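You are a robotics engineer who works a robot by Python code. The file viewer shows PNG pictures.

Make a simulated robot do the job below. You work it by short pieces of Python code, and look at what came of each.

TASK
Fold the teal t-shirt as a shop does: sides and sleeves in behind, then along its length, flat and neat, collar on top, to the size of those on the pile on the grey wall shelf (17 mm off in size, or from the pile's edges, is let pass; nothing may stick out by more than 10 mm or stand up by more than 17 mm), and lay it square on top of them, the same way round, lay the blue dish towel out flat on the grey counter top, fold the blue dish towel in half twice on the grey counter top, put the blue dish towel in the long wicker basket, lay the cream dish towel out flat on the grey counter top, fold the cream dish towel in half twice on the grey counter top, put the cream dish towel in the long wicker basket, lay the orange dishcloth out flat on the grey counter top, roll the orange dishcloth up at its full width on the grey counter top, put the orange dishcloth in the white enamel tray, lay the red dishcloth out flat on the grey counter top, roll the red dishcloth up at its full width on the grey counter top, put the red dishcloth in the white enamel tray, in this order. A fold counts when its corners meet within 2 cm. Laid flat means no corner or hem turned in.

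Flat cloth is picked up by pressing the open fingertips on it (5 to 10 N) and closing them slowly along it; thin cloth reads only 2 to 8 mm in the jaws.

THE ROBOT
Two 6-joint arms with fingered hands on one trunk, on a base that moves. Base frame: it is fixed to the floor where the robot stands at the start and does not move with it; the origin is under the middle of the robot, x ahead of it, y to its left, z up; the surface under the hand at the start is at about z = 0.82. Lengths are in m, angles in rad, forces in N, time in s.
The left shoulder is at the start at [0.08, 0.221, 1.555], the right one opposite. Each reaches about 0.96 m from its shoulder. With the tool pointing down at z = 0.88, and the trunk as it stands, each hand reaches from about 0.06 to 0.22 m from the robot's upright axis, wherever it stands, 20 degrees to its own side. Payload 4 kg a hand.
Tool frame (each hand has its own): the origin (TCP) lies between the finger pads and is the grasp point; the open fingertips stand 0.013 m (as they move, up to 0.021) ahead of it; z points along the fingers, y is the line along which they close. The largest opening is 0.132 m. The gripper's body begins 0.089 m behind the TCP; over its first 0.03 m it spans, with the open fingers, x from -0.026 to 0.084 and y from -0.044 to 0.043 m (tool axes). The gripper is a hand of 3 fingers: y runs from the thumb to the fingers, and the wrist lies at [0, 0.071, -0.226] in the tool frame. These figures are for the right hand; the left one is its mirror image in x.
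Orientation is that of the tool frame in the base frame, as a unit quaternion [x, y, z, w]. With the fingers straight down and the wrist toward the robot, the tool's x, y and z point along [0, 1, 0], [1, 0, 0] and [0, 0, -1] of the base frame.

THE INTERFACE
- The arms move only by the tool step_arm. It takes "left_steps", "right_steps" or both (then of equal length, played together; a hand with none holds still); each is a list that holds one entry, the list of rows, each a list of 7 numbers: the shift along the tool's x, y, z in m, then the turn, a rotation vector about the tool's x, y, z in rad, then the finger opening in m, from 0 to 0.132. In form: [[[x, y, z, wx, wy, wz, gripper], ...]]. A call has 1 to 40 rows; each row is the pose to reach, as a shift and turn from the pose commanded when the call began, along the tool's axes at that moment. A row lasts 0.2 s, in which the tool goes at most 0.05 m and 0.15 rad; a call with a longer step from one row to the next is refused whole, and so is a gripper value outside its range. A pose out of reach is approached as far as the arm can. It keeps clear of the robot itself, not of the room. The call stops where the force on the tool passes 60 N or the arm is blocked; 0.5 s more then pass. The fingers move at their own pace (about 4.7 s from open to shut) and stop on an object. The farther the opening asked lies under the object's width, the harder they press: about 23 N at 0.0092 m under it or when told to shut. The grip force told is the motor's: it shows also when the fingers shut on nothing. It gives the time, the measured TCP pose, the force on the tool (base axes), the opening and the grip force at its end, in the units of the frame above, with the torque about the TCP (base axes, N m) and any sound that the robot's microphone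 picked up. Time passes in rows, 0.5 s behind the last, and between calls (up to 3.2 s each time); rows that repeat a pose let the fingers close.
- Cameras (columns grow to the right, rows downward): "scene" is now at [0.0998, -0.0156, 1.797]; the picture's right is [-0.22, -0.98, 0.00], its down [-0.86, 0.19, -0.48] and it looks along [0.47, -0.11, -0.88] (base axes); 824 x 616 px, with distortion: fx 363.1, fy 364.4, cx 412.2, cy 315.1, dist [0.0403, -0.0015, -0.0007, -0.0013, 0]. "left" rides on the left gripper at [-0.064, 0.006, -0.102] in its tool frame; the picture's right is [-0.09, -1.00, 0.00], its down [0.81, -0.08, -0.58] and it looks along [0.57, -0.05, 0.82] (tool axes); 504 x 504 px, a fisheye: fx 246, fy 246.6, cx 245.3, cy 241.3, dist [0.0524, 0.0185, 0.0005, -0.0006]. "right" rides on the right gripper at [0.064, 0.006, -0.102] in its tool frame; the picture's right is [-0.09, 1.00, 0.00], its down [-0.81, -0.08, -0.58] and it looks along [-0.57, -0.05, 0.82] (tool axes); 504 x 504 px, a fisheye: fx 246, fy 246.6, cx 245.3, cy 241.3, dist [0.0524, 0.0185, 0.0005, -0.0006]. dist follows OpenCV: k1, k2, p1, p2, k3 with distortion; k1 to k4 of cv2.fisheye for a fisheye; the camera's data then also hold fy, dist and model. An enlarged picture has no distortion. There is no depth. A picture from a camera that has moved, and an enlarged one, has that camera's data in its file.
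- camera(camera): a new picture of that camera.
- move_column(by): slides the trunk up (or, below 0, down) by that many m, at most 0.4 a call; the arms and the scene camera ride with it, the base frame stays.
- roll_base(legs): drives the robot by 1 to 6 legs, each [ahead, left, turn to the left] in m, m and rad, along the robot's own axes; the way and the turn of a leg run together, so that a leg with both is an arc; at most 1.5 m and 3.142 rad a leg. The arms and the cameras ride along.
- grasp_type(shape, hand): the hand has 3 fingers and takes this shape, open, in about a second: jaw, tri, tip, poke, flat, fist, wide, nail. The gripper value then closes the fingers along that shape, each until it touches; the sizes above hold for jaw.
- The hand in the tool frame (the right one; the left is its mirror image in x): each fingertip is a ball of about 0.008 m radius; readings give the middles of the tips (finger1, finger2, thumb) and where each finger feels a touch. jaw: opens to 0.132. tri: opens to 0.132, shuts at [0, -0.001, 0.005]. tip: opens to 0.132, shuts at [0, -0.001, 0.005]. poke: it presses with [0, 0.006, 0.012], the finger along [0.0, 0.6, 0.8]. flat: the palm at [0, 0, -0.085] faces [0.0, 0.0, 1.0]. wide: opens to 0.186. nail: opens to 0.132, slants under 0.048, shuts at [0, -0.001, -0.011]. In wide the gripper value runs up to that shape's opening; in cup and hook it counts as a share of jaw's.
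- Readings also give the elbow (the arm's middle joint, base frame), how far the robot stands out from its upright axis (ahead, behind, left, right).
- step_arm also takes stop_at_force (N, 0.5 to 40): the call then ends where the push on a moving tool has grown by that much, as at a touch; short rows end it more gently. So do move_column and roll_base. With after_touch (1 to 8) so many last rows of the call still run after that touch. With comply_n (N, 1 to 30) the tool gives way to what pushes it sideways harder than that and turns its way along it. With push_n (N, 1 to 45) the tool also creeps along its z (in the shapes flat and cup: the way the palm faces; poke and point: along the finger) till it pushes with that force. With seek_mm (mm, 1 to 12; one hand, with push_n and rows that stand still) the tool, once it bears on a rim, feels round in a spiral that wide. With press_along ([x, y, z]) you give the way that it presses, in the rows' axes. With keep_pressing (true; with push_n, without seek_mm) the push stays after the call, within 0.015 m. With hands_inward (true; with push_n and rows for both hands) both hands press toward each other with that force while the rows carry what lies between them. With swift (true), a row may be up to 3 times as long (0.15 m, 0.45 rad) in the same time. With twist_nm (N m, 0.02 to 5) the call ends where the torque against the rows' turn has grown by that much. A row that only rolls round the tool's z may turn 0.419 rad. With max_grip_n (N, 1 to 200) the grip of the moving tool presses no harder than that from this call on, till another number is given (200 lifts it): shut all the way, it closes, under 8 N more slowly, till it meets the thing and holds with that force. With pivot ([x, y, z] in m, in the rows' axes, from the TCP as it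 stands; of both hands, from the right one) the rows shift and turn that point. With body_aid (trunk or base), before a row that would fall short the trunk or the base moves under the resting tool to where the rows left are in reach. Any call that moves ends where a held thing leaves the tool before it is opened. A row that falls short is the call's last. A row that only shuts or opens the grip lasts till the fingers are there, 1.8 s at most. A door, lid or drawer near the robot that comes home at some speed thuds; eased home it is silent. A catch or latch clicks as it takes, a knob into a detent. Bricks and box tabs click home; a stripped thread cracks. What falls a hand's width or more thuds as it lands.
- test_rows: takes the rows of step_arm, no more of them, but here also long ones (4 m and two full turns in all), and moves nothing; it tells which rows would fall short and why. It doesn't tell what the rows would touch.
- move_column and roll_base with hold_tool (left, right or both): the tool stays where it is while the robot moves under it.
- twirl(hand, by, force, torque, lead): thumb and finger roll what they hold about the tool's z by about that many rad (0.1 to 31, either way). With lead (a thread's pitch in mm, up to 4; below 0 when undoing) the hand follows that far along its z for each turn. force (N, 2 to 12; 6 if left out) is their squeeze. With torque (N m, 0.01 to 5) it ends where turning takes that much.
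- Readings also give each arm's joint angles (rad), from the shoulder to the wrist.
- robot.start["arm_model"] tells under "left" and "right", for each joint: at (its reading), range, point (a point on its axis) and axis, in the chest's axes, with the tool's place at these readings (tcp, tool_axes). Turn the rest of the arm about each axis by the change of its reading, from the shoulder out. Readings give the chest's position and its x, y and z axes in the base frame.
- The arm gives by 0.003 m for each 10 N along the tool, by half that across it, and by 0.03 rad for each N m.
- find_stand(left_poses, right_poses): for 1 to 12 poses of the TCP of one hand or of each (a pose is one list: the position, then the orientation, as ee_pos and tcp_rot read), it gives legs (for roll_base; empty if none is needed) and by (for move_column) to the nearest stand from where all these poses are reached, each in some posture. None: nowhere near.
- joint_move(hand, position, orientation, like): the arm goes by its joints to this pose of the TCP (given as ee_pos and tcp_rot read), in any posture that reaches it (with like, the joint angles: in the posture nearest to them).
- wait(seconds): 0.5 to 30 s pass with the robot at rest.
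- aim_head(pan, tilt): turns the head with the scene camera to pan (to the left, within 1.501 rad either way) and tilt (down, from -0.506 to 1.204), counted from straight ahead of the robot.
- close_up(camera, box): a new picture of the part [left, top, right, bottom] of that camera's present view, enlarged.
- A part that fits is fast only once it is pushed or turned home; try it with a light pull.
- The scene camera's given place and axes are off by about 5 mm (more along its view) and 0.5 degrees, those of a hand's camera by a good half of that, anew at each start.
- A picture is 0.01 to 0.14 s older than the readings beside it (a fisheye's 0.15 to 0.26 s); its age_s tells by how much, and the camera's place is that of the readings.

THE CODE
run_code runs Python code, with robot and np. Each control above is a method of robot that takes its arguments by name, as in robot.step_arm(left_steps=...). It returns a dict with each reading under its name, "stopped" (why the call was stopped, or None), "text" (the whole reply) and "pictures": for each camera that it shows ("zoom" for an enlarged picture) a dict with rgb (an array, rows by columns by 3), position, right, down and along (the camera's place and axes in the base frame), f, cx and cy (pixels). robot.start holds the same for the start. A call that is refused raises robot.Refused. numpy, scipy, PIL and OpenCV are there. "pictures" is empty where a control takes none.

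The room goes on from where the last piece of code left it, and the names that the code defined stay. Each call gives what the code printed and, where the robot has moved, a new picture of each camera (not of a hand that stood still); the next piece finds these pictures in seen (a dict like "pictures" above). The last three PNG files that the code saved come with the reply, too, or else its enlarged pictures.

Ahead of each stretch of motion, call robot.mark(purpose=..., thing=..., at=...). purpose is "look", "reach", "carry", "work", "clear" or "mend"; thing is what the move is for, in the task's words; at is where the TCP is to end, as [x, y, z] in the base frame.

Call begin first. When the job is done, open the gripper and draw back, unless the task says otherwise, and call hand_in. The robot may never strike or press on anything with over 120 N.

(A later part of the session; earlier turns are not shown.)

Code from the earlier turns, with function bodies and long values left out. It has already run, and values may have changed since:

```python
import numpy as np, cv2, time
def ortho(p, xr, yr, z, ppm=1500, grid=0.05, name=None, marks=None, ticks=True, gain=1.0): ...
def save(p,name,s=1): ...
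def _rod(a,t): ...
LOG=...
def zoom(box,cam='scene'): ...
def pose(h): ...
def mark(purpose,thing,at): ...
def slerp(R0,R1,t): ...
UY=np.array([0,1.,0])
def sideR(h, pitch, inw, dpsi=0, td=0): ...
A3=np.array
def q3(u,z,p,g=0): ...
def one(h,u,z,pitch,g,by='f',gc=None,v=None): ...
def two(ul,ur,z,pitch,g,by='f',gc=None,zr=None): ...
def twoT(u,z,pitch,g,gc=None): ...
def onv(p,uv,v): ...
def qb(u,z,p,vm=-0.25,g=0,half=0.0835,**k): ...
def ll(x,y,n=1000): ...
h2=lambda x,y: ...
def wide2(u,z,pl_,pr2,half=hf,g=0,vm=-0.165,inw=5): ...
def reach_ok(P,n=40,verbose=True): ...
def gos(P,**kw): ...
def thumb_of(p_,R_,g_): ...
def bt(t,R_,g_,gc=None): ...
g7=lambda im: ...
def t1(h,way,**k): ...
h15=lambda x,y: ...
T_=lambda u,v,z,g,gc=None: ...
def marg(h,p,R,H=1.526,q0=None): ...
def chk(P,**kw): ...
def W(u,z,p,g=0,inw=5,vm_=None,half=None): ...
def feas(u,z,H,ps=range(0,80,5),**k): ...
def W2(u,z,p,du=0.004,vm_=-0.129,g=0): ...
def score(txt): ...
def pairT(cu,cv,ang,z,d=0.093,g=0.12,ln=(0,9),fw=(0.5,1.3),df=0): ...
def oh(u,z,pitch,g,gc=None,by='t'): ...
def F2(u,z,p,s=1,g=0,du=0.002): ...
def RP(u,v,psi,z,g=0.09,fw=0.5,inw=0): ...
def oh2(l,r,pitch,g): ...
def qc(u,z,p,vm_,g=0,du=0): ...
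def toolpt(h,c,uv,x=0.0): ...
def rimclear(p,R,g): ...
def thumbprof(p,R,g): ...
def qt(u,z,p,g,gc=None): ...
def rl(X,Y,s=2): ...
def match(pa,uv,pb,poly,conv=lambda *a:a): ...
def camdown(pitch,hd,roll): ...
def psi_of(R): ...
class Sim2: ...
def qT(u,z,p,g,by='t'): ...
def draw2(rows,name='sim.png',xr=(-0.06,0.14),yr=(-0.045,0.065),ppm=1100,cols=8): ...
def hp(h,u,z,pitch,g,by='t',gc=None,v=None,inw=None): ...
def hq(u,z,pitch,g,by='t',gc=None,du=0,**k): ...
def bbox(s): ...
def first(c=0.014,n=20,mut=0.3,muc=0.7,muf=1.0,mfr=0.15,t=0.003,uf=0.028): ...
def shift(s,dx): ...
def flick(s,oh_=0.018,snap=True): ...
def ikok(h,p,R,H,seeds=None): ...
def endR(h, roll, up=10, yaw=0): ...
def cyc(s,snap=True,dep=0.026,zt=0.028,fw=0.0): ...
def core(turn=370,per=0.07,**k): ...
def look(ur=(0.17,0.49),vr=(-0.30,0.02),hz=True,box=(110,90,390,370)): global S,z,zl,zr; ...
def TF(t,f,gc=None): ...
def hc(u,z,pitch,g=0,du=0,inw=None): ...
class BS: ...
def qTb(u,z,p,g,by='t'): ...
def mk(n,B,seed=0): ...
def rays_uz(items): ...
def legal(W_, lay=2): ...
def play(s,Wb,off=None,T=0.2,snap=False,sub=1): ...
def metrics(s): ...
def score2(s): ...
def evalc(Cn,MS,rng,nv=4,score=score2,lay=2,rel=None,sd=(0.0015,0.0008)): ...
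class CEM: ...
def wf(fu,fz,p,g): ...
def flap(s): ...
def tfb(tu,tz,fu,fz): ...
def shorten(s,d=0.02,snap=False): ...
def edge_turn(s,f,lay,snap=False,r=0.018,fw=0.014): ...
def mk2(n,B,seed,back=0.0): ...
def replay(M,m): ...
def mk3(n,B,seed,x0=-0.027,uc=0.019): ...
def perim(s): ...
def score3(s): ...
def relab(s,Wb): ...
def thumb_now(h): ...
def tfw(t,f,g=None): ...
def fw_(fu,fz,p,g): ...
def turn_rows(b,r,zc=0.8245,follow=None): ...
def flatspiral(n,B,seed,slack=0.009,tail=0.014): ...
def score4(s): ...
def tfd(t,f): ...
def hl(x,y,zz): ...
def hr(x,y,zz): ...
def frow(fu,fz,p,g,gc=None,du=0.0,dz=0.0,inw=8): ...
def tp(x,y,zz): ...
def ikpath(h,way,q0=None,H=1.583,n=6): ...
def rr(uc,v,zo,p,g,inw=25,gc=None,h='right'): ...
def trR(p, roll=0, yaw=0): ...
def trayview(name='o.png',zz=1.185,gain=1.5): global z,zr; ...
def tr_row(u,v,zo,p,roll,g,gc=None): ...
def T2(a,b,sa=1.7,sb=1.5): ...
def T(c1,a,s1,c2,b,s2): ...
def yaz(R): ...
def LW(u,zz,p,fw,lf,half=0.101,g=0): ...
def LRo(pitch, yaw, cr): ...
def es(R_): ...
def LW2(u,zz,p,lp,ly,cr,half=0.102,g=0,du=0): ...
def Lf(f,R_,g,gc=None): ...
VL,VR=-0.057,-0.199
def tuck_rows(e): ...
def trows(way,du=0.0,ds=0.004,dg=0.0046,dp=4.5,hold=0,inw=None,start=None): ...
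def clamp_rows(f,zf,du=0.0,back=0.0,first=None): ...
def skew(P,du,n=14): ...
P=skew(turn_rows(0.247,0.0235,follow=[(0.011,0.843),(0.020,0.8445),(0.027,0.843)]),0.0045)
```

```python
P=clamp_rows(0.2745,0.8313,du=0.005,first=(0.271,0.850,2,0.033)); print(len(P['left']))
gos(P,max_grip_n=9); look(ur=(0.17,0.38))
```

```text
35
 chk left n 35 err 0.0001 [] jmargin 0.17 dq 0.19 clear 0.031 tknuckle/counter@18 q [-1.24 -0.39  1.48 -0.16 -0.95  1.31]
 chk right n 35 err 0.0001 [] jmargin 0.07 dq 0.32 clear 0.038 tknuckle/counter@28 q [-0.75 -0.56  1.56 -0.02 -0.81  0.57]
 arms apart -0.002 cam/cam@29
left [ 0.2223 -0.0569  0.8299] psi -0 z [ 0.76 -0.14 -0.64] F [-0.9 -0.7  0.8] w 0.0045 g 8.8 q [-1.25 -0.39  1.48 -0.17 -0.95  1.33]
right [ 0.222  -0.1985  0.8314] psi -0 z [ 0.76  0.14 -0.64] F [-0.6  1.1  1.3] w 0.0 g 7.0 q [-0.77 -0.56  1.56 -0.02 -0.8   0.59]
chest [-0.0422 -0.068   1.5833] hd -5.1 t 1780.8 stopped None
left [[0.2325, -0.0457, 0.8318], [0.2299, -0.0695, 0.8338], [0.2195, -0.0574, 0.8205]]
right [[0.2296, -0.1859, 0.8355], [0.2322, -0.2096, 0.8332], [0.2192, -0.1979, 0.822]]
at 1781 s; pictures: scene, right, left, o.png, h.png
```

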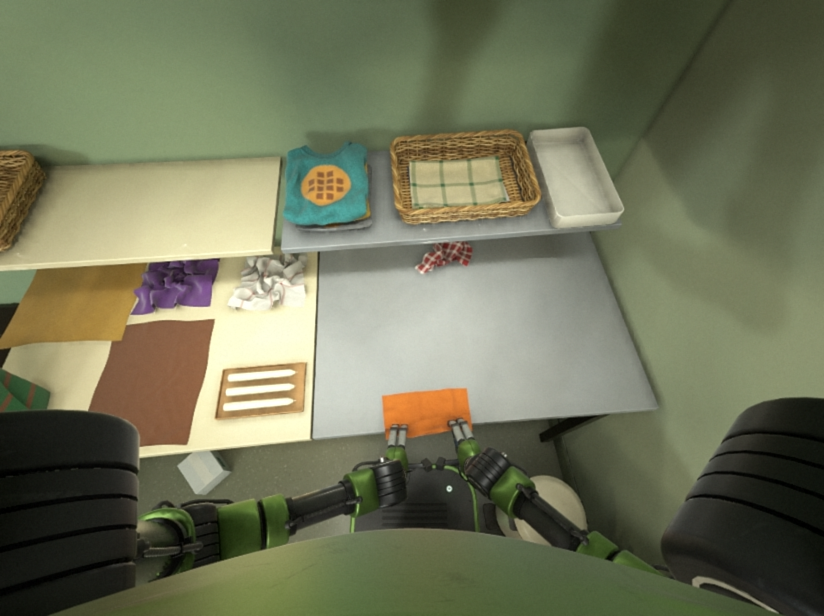

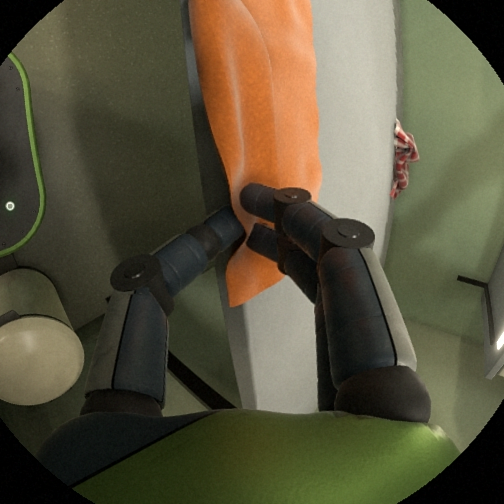

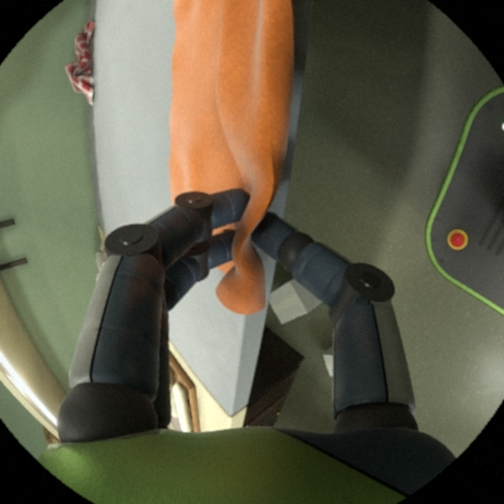

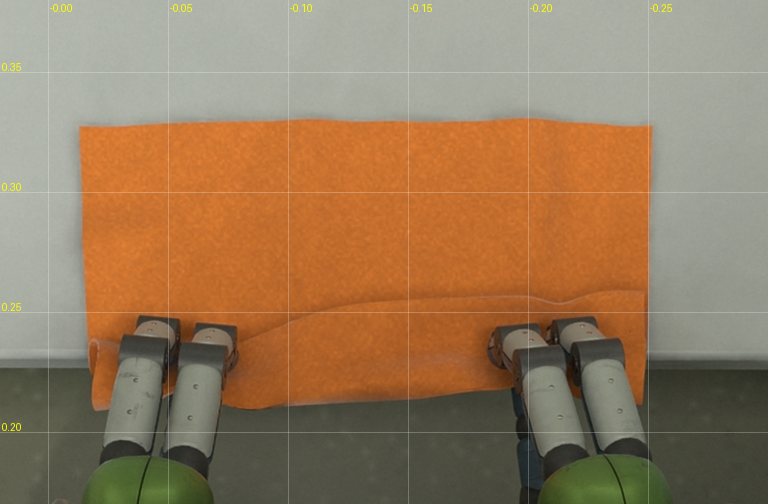

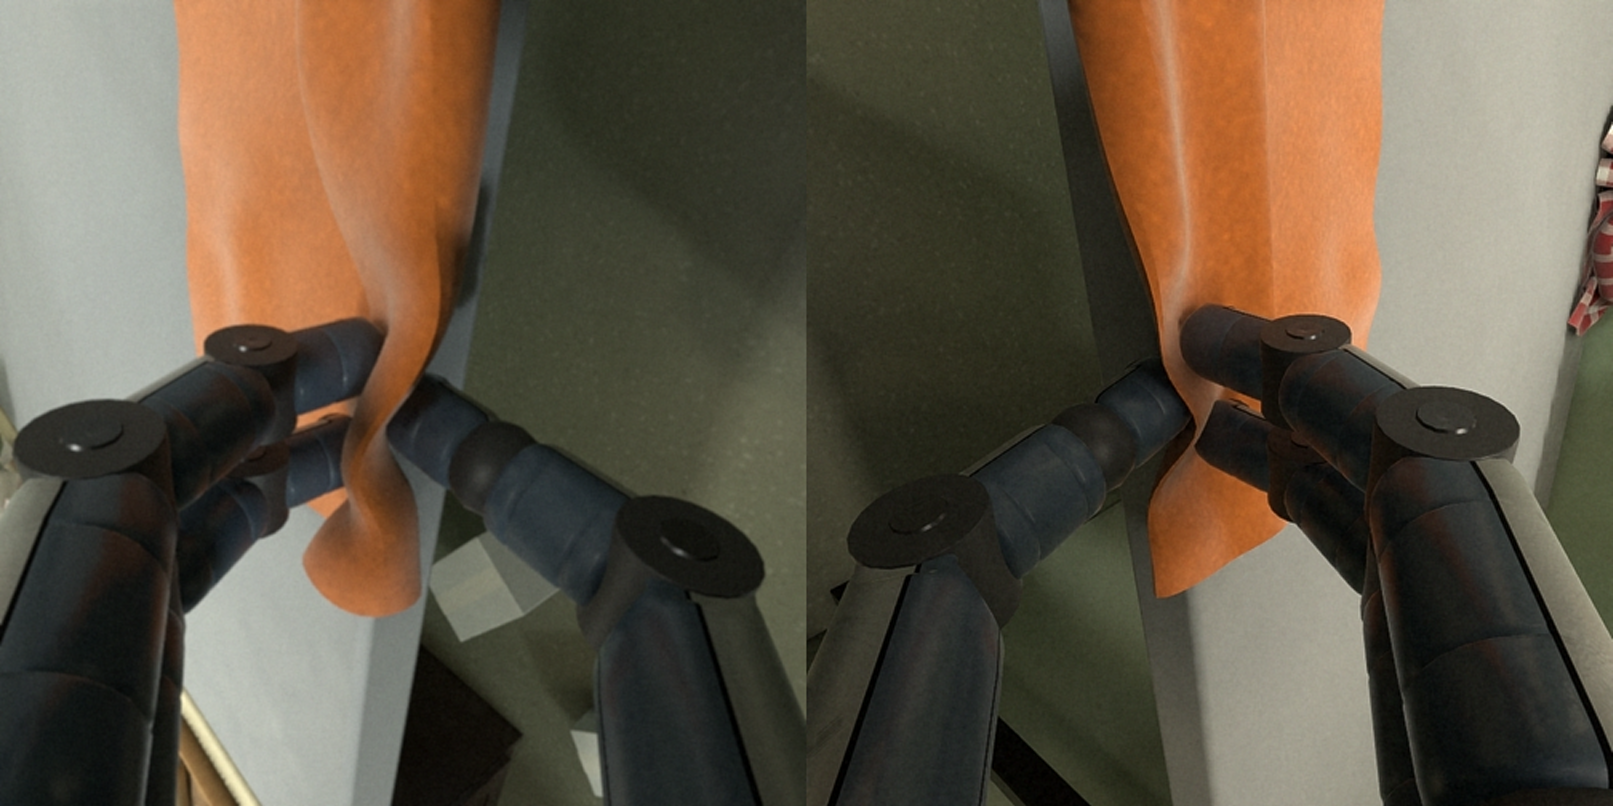

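```python
P=skew(turn_rows(0.250,0.026,follow=[(0.010,0.844),(0.019,0.846),(0.026,0.8445)]),-0.001)
gos(P,max_grip_n=9); look(ur=(0.19,0.38))
```

```text
[[0.2226, 0.838, 35.0, 0.0], [0.2318, 0.8469, 18.0, 0.0], [0.2415, 0.8499, 4.0, 0.0], [0.2515, 0.8478, 1.0, 0.0], [0.2586, 0.8427, 0.5, 0.0], [0.2596, 0.8427, 1.0, 0.014], [0.2626, 0.8437, 2.0, 0.03], [0.2686, 0.844, 2.0, 0.03], [0.2776, 0.846, 2.0, 0.03], [0.2846, 0.8445, 2.0, 0.03]]
 chk left n 27 err 0.0001 [] jmargin 0.18 dq 0.14 clear 0.041 fknuckle/counter@15 q [-0.41  0.01  1.27  0.41 -1.82  0.43]
 chk right n 27 err 0.0001 [] jmargin 0.07 dq 0.13 clear 0.041 fknuckle/counter@15 q [-0.26  0.02  1.26  0.23 -1.92  0.13]
 arms apart -0.003 cam/cam@0
left [ 0.307  -0.056   0.8489] psi 0 z [ 0.03 -0.14 -0.99] F [-0.7 -1.8 -0.4] w 0.0299 g 0.0 q [-0.41 -0.    1.29  0.41 -1.82  0.44]
right [ 0.31   -0.2003  0.8479] psi -0 z [ 0.03  0.13 -0.99] F [0.6 1.1 0.6] w 0.0302 g 0.1 q [-0.27  0.02  1.26  0.23 -1.92  0.14]
chest [-0.0398 -0.068   1.5831] hd -5.1 t 1788.1 stopped None
left [[0.3302, -0.0448, 0.843], [0.3301, -0.0686, 0.8464], [0.2832, -0.0566, 0.8441]]
right [[0.3331, -0.1878, 0.8452], [0.3332, -0.2115, 0.842], [0.2861, -0.1997, 0.8432]]
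at 1788 s; pictures: scene, right, left, o.png, h.png
```

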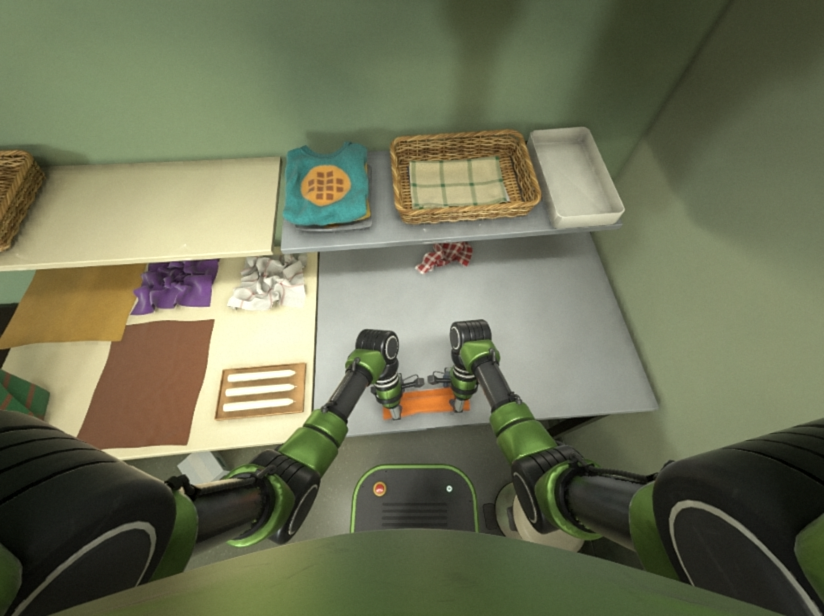

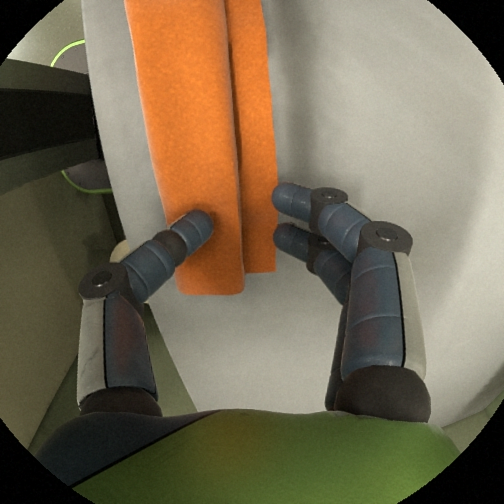

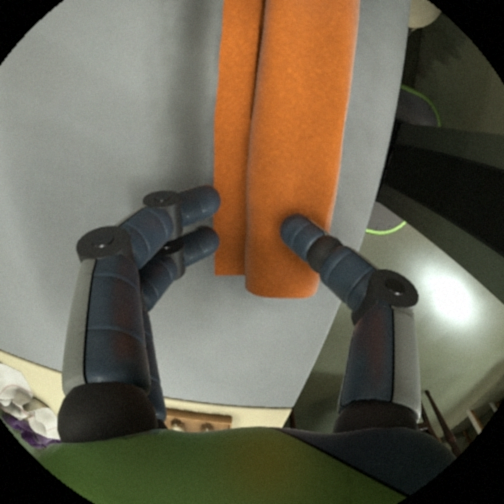

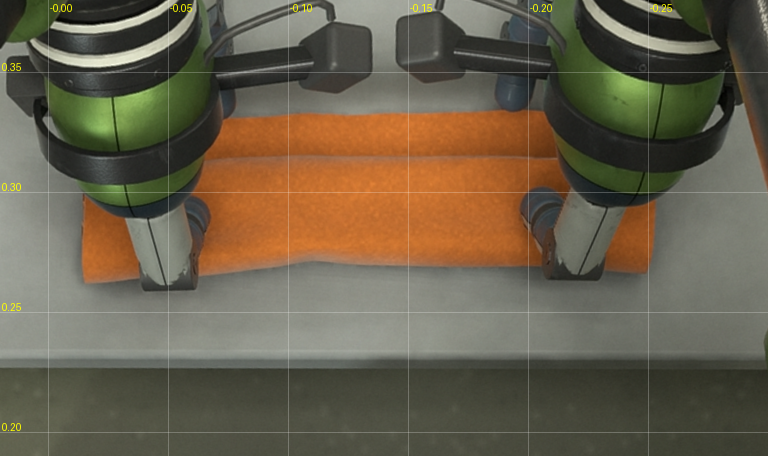

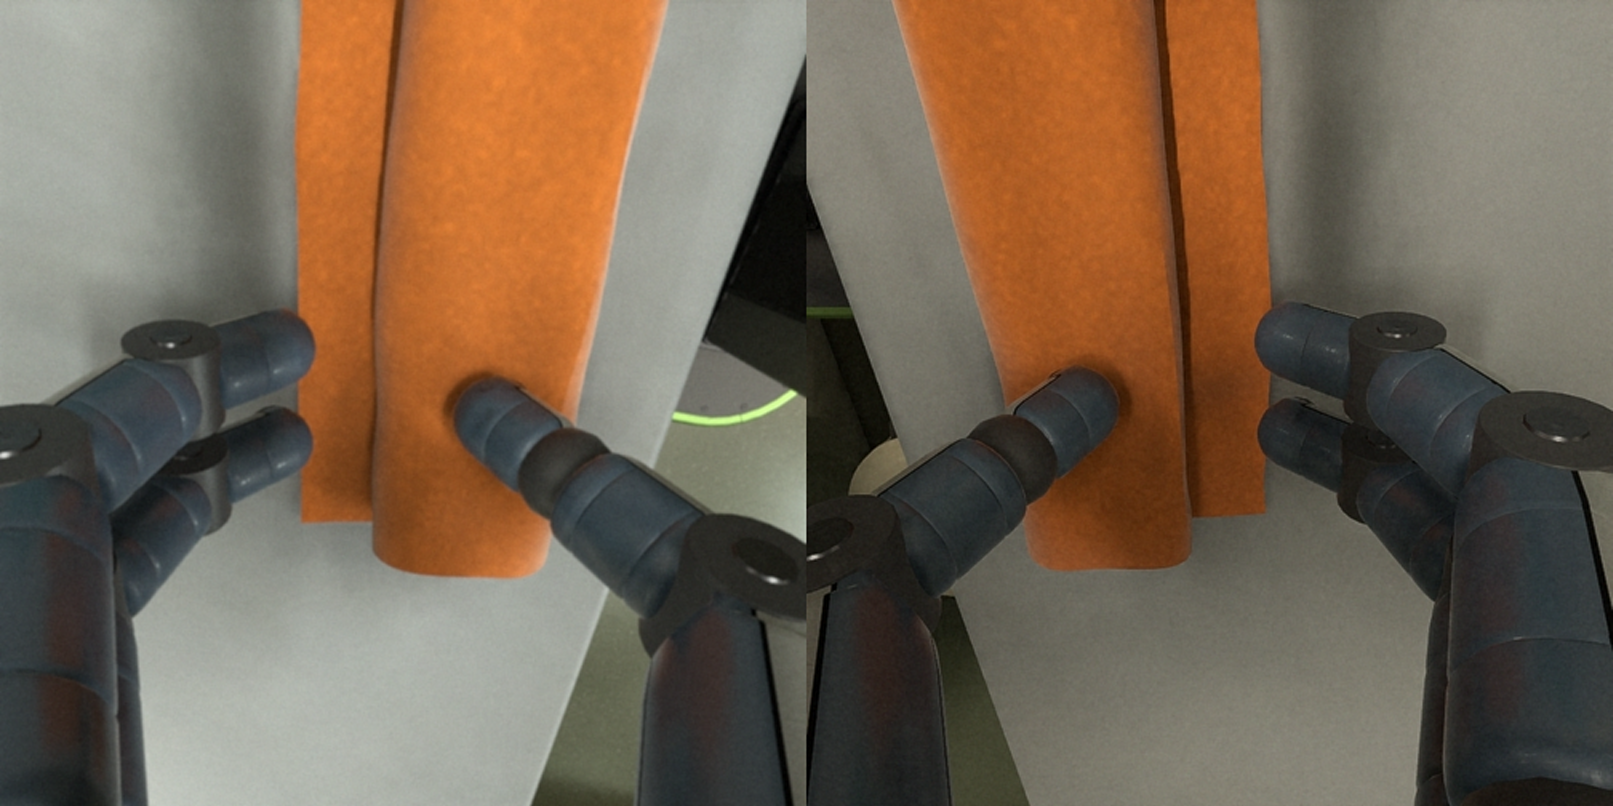

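```python
P=clamp_rows(0.2865,0.8318,du=-0.0015,first=(0.277,0.852,2,0.034)); print(len(P['left']))
gos(P,max_grip_n=9); look(ur=(0.17,0.35))
```

```text
38
 chk left n 38 err 0.0001 [] jmargin 0.16 dq 0.20 clear 0.035 tknuckle/counter@20 q [-1.24 -0.39  1.48 -0.16 -0.95  1.31]
 chk right n 38 err 0.0001 [] jmargin 0.06 dq 0.34 clear 0.032 tknuckle/counter@20 q [-0.75 -0.56  1.56 -0.02 -0.81  0.57]
 arms apart -0.002 cam/cam@32
left [ 0.2217 -0.0567  0.8316] psi 0 z [ 0.76 -0.14 -0.64] F [-0.2 -1.9  1.4] w 0.0 g 8.5 q [-1.26 -0.4   1.48 -0.17 -0.95  1.34]
right [ 0.2219 -0.1991  0.8309] psi -0 z [ 0.75  0.14 -0.64] F [ 0.1  2.1 -0.2] w 0.005 g 8.5 q [-0.76 -0.56  1.56 -0.02 -0.81  0.59]
chest [-0.042  -0.0679  1.5832] hd -5.1 t 1796.3 stopped None
left [[0.2319, -0.0455, 0.8335], [0.2294, -0.0693, 0.8356], [0.2189, -0.0573, 0.8222]]
right [[0.2296, -0.1865, 0.835], [0.2321, -0.2103, 0.8326], [0.2191, -0.1985, 0.8215]]
at 1796 s; pictures: scene, right, left, o.png, h.png
```

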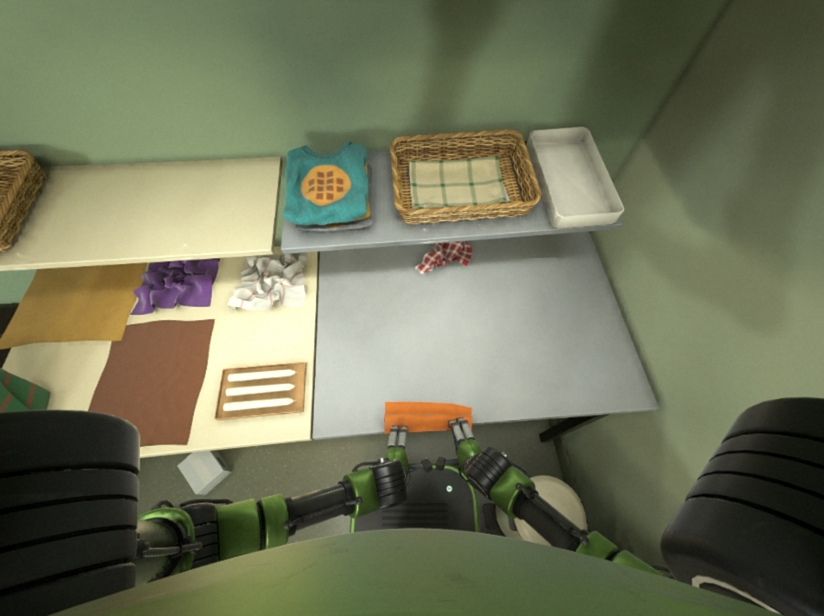

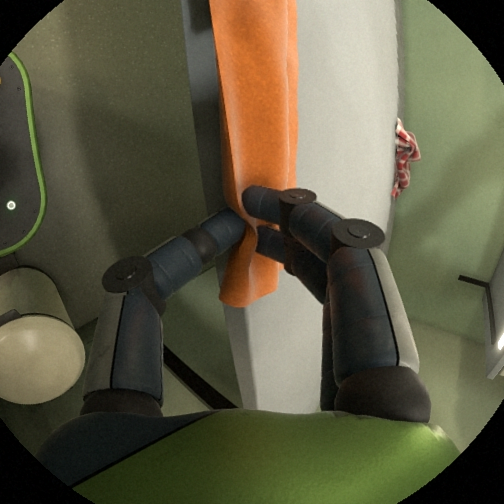

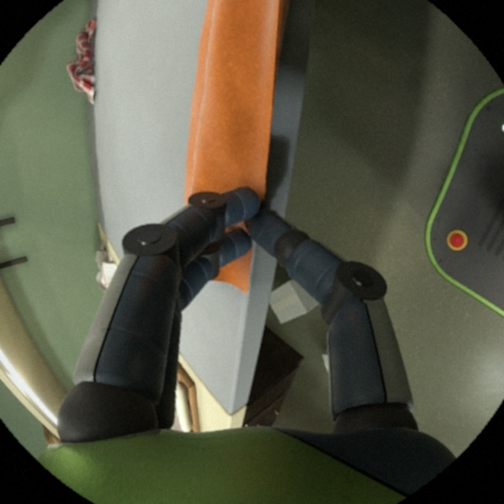

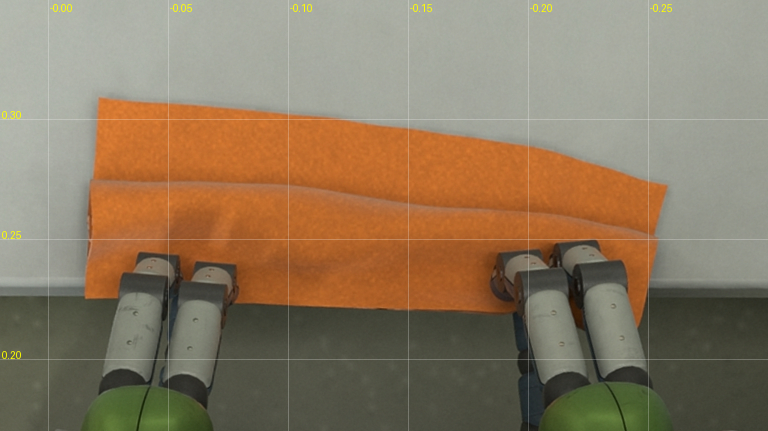

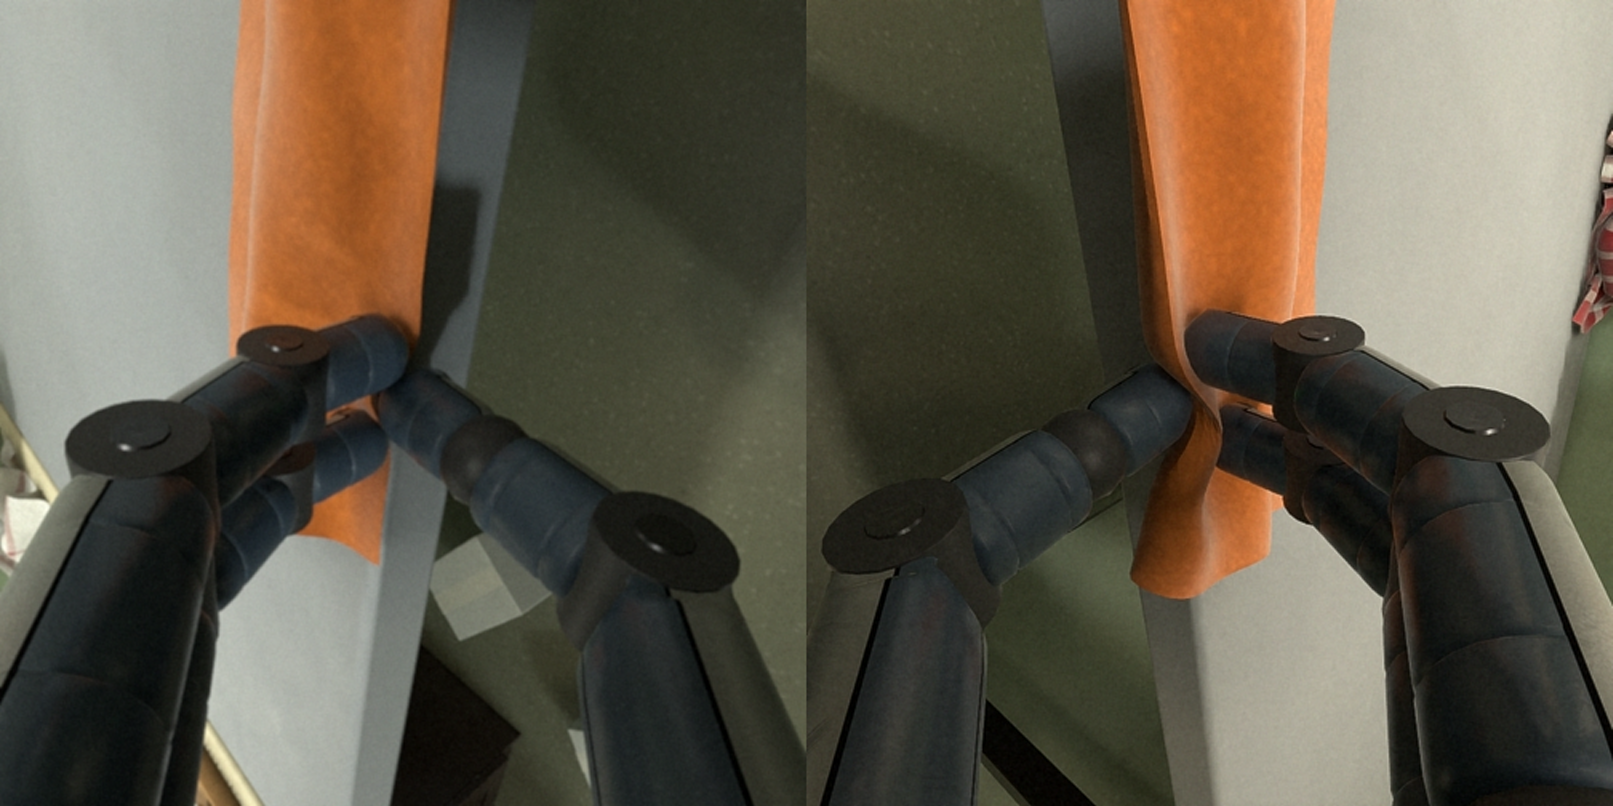

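```python
zl=zoom([205,170,305,270],'left'); save(np.clip(zl['rgb'].astype(float)*1.5,0,255).astype(np.uint8),'l.png',1.8)
t=LOG[-1]['text'] if isinstance(LOG[-1],dict) else LOG[-1]
print([l for l in t.split('\n') if '_touch' in l or '_fingertips' in l])
```

```text
['left_fingertips: [[-0.0129, 0.0021, 0.0079], [0.0117, 0.0053, 0.0063], [0.0, -0.0062, 0.0053]]', 'right_fingertips: [[0.0114, 0.0081, 0.004], [-0.0117, 0.0105, 0.0049], [-0.0004, -0.0076, 0.0016]]']
at 1796 s; pictures: l.png
```

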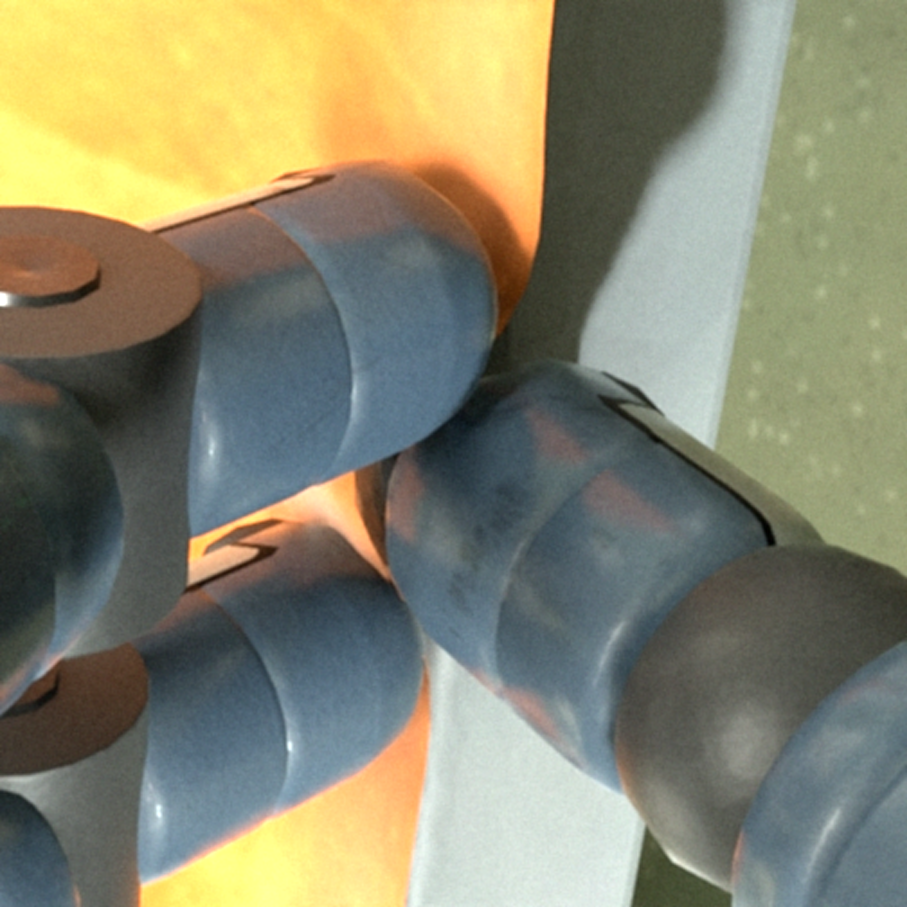

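```python
def srows(h,way,ds=0.006,dg=0.0055,dp=6,hold=2):
    prev=thumb_now(h)[0]; gq=prev[3]; out=[]
    for w in way:
        w=A3(w); d=w-prev; n=int(np.ceil(max(np.hypot(d[0],d[1])/ds,abs(d[3])/dg,abs(d[2])/dp,1)-1e-6))
        if prev[3]==0 and w[3]>0: n=1
        for i in range(1,n+1):
            x=prev+d*i/n
            if abs(x[3]-gq)>=0.003 or (x[3]==0 and gq>0): gq=x[3]
            out.append(hp(h,x[0],x[1],x[2],x[3],'t',gq))
        prev=w
    return {h:out+[out[-1]]*hold}
zf=0.8308
way=[(0.214,0.813,50,0.014),tfw((0.213,0.805),(0.243,0.842)),tfw((0.215,0.796),(0.249,0.838)),tfw((0.215,0.789),(0.249,zf)),tfw((0.2145,0.789),(0.242,zf)),tfw((0.2165,0.793),(0.2355,zf)),tfw((0.2180,0.802),(0.2320,zf-0.0003)),tfw((0.2183,0.812),(0.2300,zf+0.0015)),(0.2195,0.8212,49.5,0)]
print(np.round(way,4))
mark('mend','orange dishcloth',(0.222,VL,0.831))
gos(srows('left',way),max_grip_n=9); look(ur=(0.17,0.35))
```

```text
[[ 0.214   0.813  50.      0.014 ]
 [ 0.213   0.805  50.9645  0.0306]
 [ 0.215   0.796  51.009   0.037 ]
 [ 0.215   0.789  50.8752  0.0369]
 [ 0.2145  0.789  56.6593  0.033 ]
 [ 0.2165  0.793  63.3138  0.0253]
 [ 0.218   0.802  63.8384  0.0148]
 [ 0.2183  0.812  60.0428  0.0064]
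 [ 0.2195  0.8212 49.5     0.    ]]
 chk left n 20 err 0.0001 [] jmargin 0.37 dq 0.23 clear 0.038 tknuckle/counter@13 q [-1.23 -0.39  1.48 -0.16 -0.95  1.3 ]
 arms apart -0.003 cam/cam@17
left [ 0.2223 -0.0566  0.831 ] psi -0 z [ 0.75 -0.14 -0.64] F [ 0.1 -0.6  3.2] w 0.0 g 8.9 q [-1.24 -0.4   1.48 -0.16 -0.95  1.32]
right [ 0.2219 -0.1992  0.8308] psi -0 z [ 0.75  0.14 -0.64] F [-0.1  1.5  0.2] w 0.005 g 9.1 q [-0.76 -0.56  1.56 -0.02 -0.81  0.59]
chest [-0.042  -0.0678  1.5832] hd -5.1 t 1800.9 stopped None
left [[0.2325, -0.0454, 0.8328], [0.2299, -0.0692, 0.8349], [0.2194, -0.0571, 0.8216]]
right [[0.2295, -0.1866, 0.8349], [0.2321, -0.2104, 0.8325], [0.2191, -0.1986, 0.8214]]
at 1801 s; pictures: scene, o.png, h.png
```

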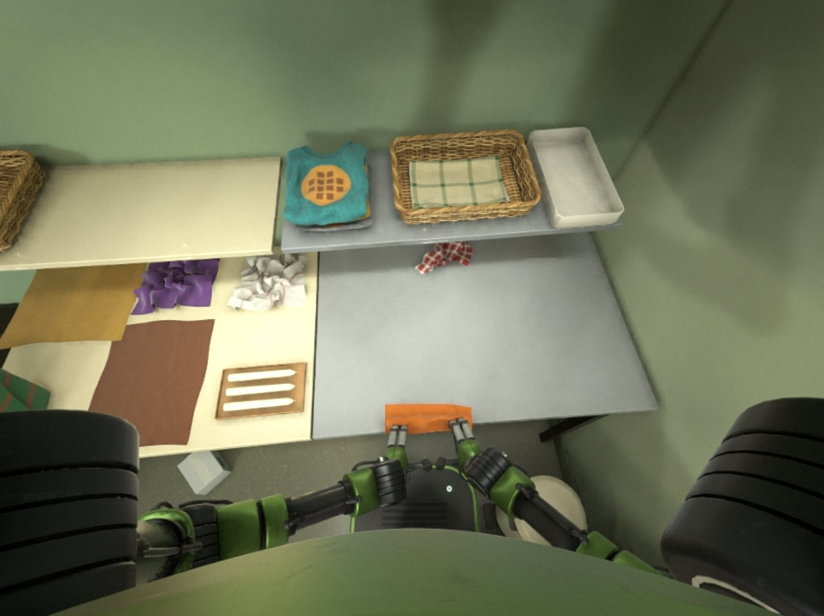

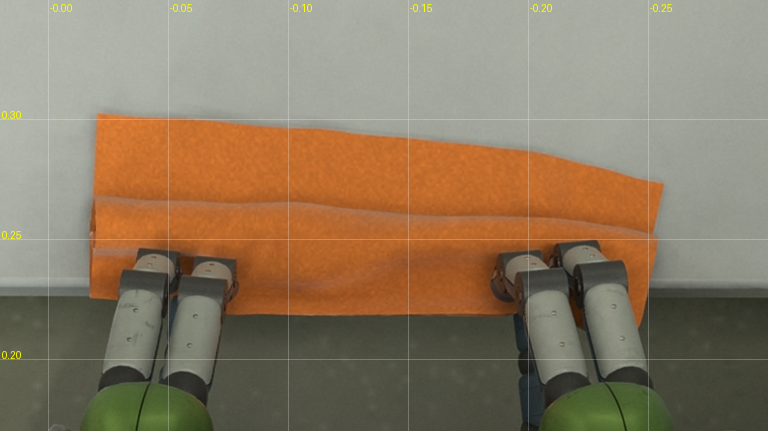

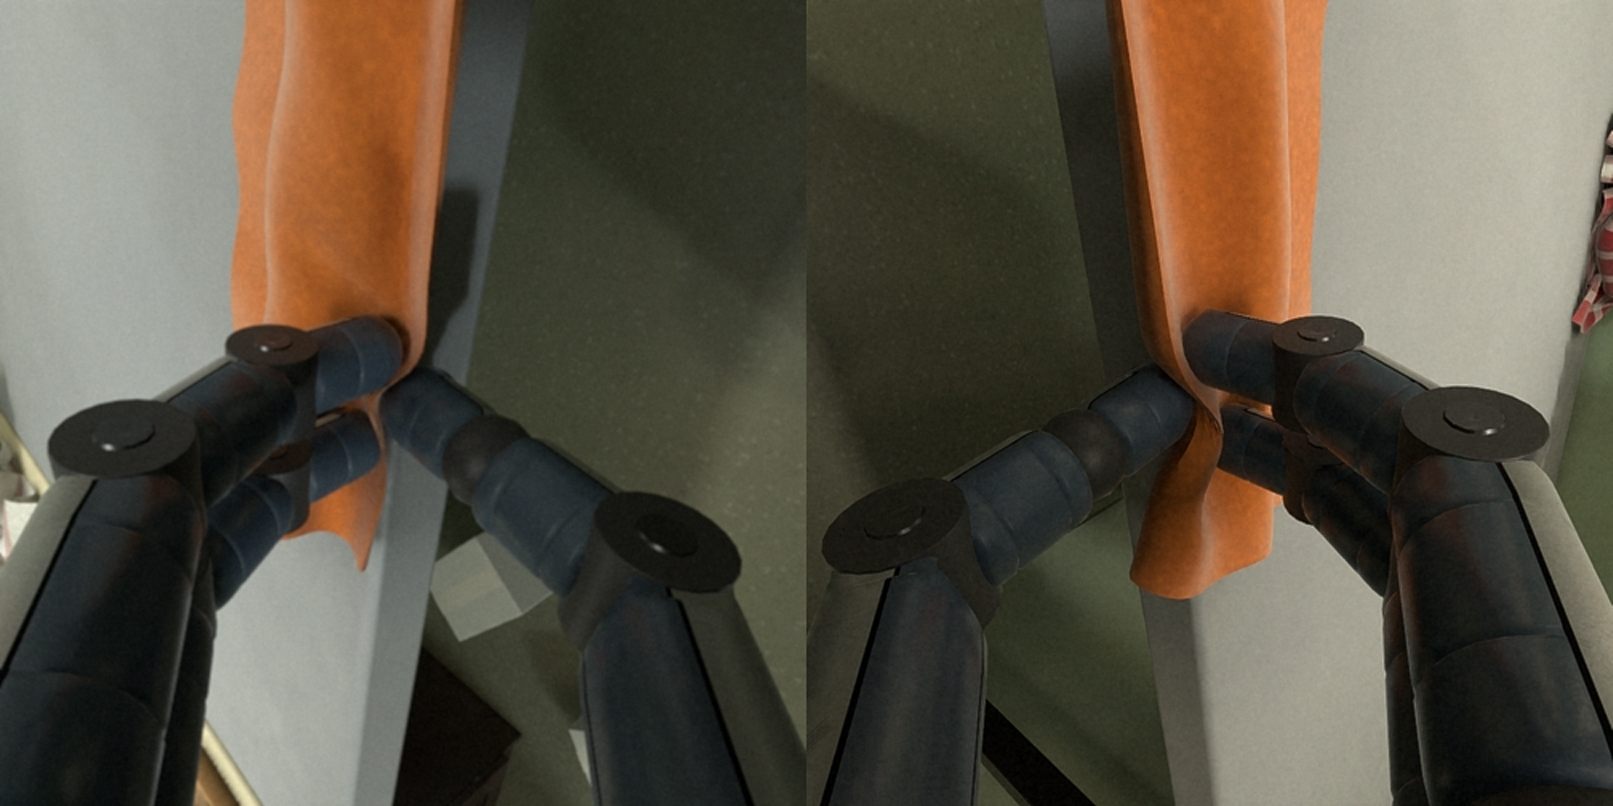

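```python
def turn_rows2(b,r,zc=0.826,follow=None,angs=((35,38,0.001),(62,22,0.001),(88,7,0.0005),(112,1,0),(132,0.5,0),(148,0.5,0))):
    way=[]
    for ang,p,dr in angs:
        cu=b-(r+dr)*np.cos(np.radians(ang)); cz=zc+(r+dr)*np.sin(np.radians(ang))
        way.append((cu-0.0085*np.cos(np.radians(p)),cz-0.0085*np.sin(np.radians(p)),p,0))
    n=len(trows(way,ds=0.005,dp=5.5)['left']); e=way[-1]
    more=[(e[0]+0.001,e[1],1,0.014),(e[0]+0.004,e[1]+0.002,2,0.03)]+[(e[0]+a,zz,2,0.03) for a,zz in (follow or [])]
    P=trows(way+more,ds=0.005,dp=5.5,dg=0.0055); print(np.round(way+more,4).tolist())
    return {h:P[h][:n]+[(P[h][n-1][0],P[h][n-1][1],0.014)]+[x for x in P[h][n:] if x[2]>0.0135] for h in P}
P=skew(turn_rows2(0.2565,0.0315,follow=[(0.010,0.846),(0.017,0.847)]),0.004,n=18)
mark('work','orange dishcloth',P['right'][-1][0])
gos(P,max_grip_n=9); look(ur=(0.19,0.38))
```

```text
[[0.2232, 0.8394, 38.0, 0.0], [0.2334, 0.8515, 22.0, 0.0], [0.2469, 0.8569, 7.0, 0.0], [0.2598, 0.8551, 1.0, 0.0], [0.2691, 0.8493, 0.5, 0.0], [0.2747, 0.8426, 0.5, 0.0], [0.2757, 0.8426, 1.0, 0.014], [0.2787, 0.8446, 2.0, 0.03], [0.2847, 0.846, 2.0, 0.03], [0.2917, 0.847, 2.0, 0.03]]
 chk left n 28 err 0.0001 [] jmargin 0.16 dq 0.11 clear 0.041 fknuckle/counter@18 q [-0.39  0.04  1.24  0.4  -1.83  0.42]
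 chk right n 28 err 0.0001 [] jmargin 0.04 dq 0.12 clear 0.041 fknuckle/counter@18 q [-0.26  0.02  1.26  0.23 -1.92  0.13]
 arms apart -0.002 cam/cam@2
left [ 0.3205 -0.0565  0.8504] psi -0 z [ 0.03 -0.14 -0.99] F [-0.6 -1.4 -0.5] w 0.0294 g 0.0 q [-0.39  0.03  1.25  0.4  -1.83  0.42]
right [ 0.3125 -0.2001  0.8514] psi 0 z [ 0.04  0.13 -0.99] F [0.7 0.8 0.8] w 0.0302 g 0.0 q [-0.27  0.01  1.28  0.22 -1.92  0.14]
chest [-0.0393 -0.0681  1.5831] hd -5.1 t 1807.8 stopped None
left [[0.3437, -0.0454, 0.8445], [0.3435, -0.0692, 0.8479], [0.2966, -0.0569, 0.8456]]
right [[0.3355, -0.1875, 0.8489], [0.3357, -0.2113, 0.8457], [0.2886, -0.1996, 0.8465]]
at 1808 s; pictures: scene, right, left, o.png, h.png
```

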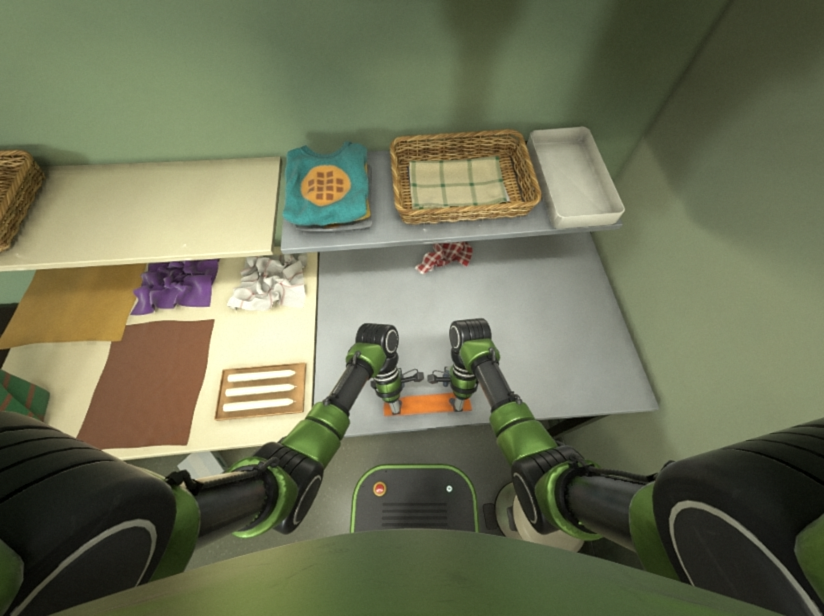

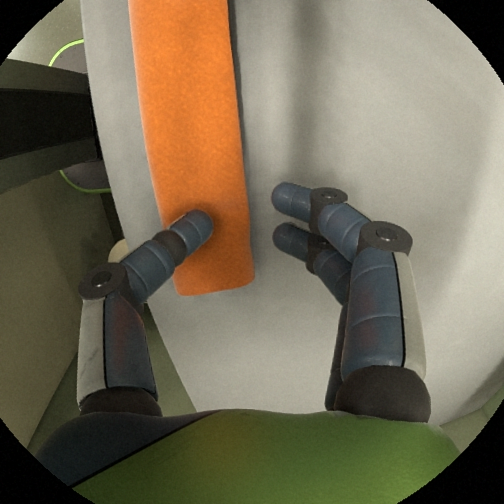

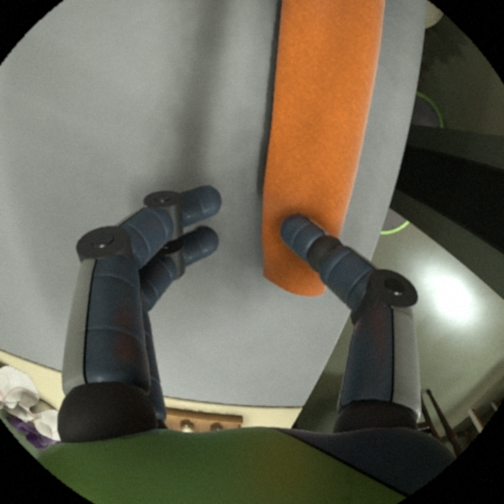

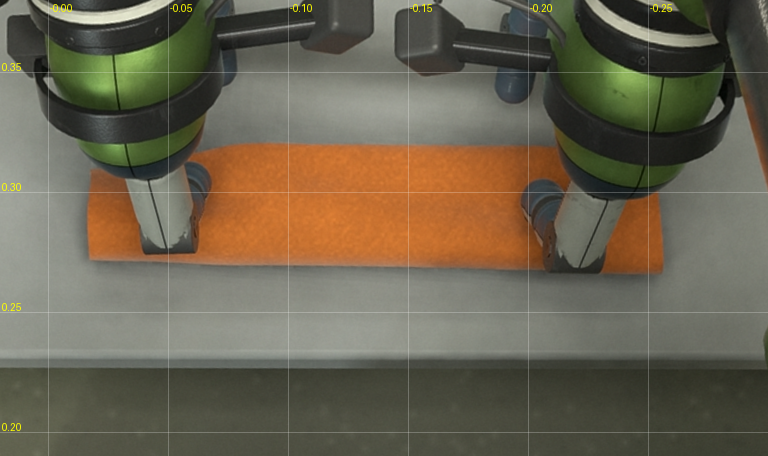

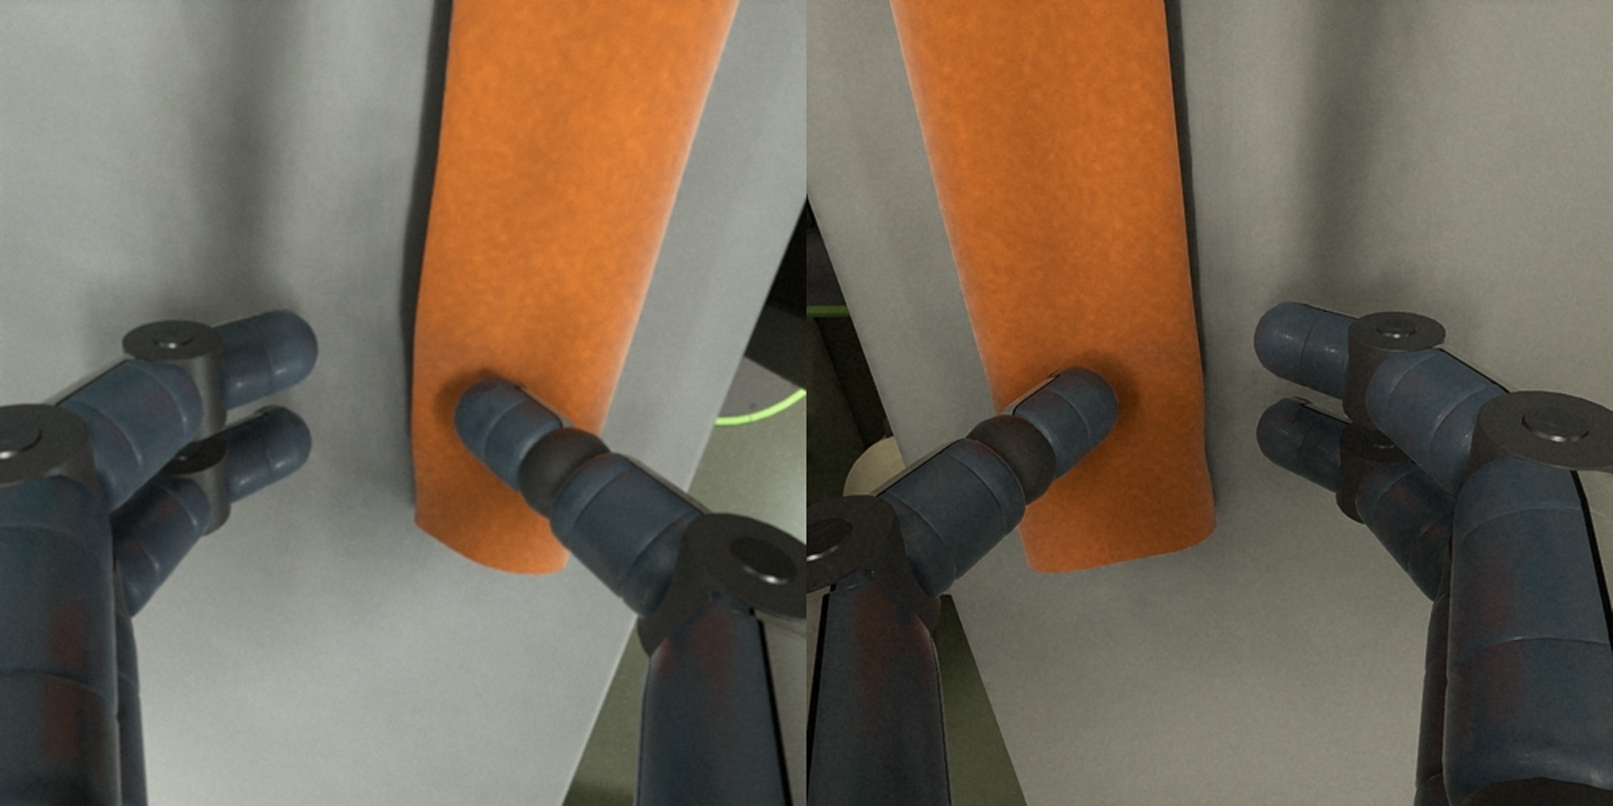

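```python
st={h:(*pose(h),0.03) for h in ('left','right')}
eL=(A3([0.30,0.085,0.90]),sideR('left',14,42),0.038); eR=(A3([0.291,-0.122,0.885]),sideR('right',9,19),0.070)
P={'left':[],'right':[]}; n=13
for i in range(1,n+1):
    a=i/n; s=max(0,(a-0.12)/0.88); s=s*s*(3-2*s)*0.6+0.4*s
    for h,e in (('left',eL),('right',eR)):
        ss=s if h=='left' else max(0,(s-0.1)/0.9)
        p=st[h][0]+(e[0]-st[h][0])*ss; p[2]=st[h][0][2]+(e[0][2]-st[h][0][2])*np.sin(np.pi/2*min(1,a*1.3))
        g=0.03+(e[2]-0.03)*min(1,max(0,(i-2)/9))
        if h=='left': g=0.03 if i<5 else 0.034 if i<9 else 0.038
        R_=slerp(st[h][1],e[1],s); R_=_rod(UY,np.radians(-5*np.sin(np.pi*a)))@R_
        P[h].append((p,R_,g))
mark('clear','orange dishcloth',eR[0])
gos(P); look(ur=(0.22,0.38),hz=False)
ze=zoom([205,70,305,170],'left'); save(ze['rgb'],'e.png',2)
zr=zoom([90,20,430,400],'right'); ortho(zr,(0.24,0.35),(-0.28,0.01),0.829,ppm=3200,name='o2.png')
```

```text
chk left n 13 err 0.0000 [] jmargin 0.01 dq 0.14 clear 0.051 tknuckle/counter@0 q [ 0.41 -0.19  1.49  0.37 -1.99 -0.64]
 chk right n 13 err 0.0001 [] jmargin 0.08 dq 0.04 clear 0.049 tknuckle/counter@0 q [-0.4  -0.11  1.5   0.42 -1.84  0.18]
 arms apart -0.001 cam/cam@0
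left [0.299  0.0859 0.9004] psi 0 z [ 0.18 -0.67 -0.72] F [-0.4 -1.7 -0.8] w 0.0368 g 0.1 q [ 0.42 -0.2   1.5   0.37 -2.   -0.65]
right [ 0.2913 -0.1217  0.8847] psi -0 z [ 0.15  0.33 -0.93] F [0.9 0.9 1.3] w 0.0698 g 0.0 q [-0.4  -0.12  1.5   0.43 -1.84  0.19]
chest [-0.0402 -0.0673  1.5831] hd -5.1 t 1810.9 stopped None
left [[0.328, 0.0916, 0.8955], [0.3242, 0.0737, 0.9111], [0.2725, 0.0832, 0.8908]]
right [[0.3339, -0.109, 0.8906], [0.335, -0.1316, 0.8828], [0.2484, -0.1201, 0.8742]]
at 1811 s; pictures: scene, right, left, o.png, e.png, o2.png
```

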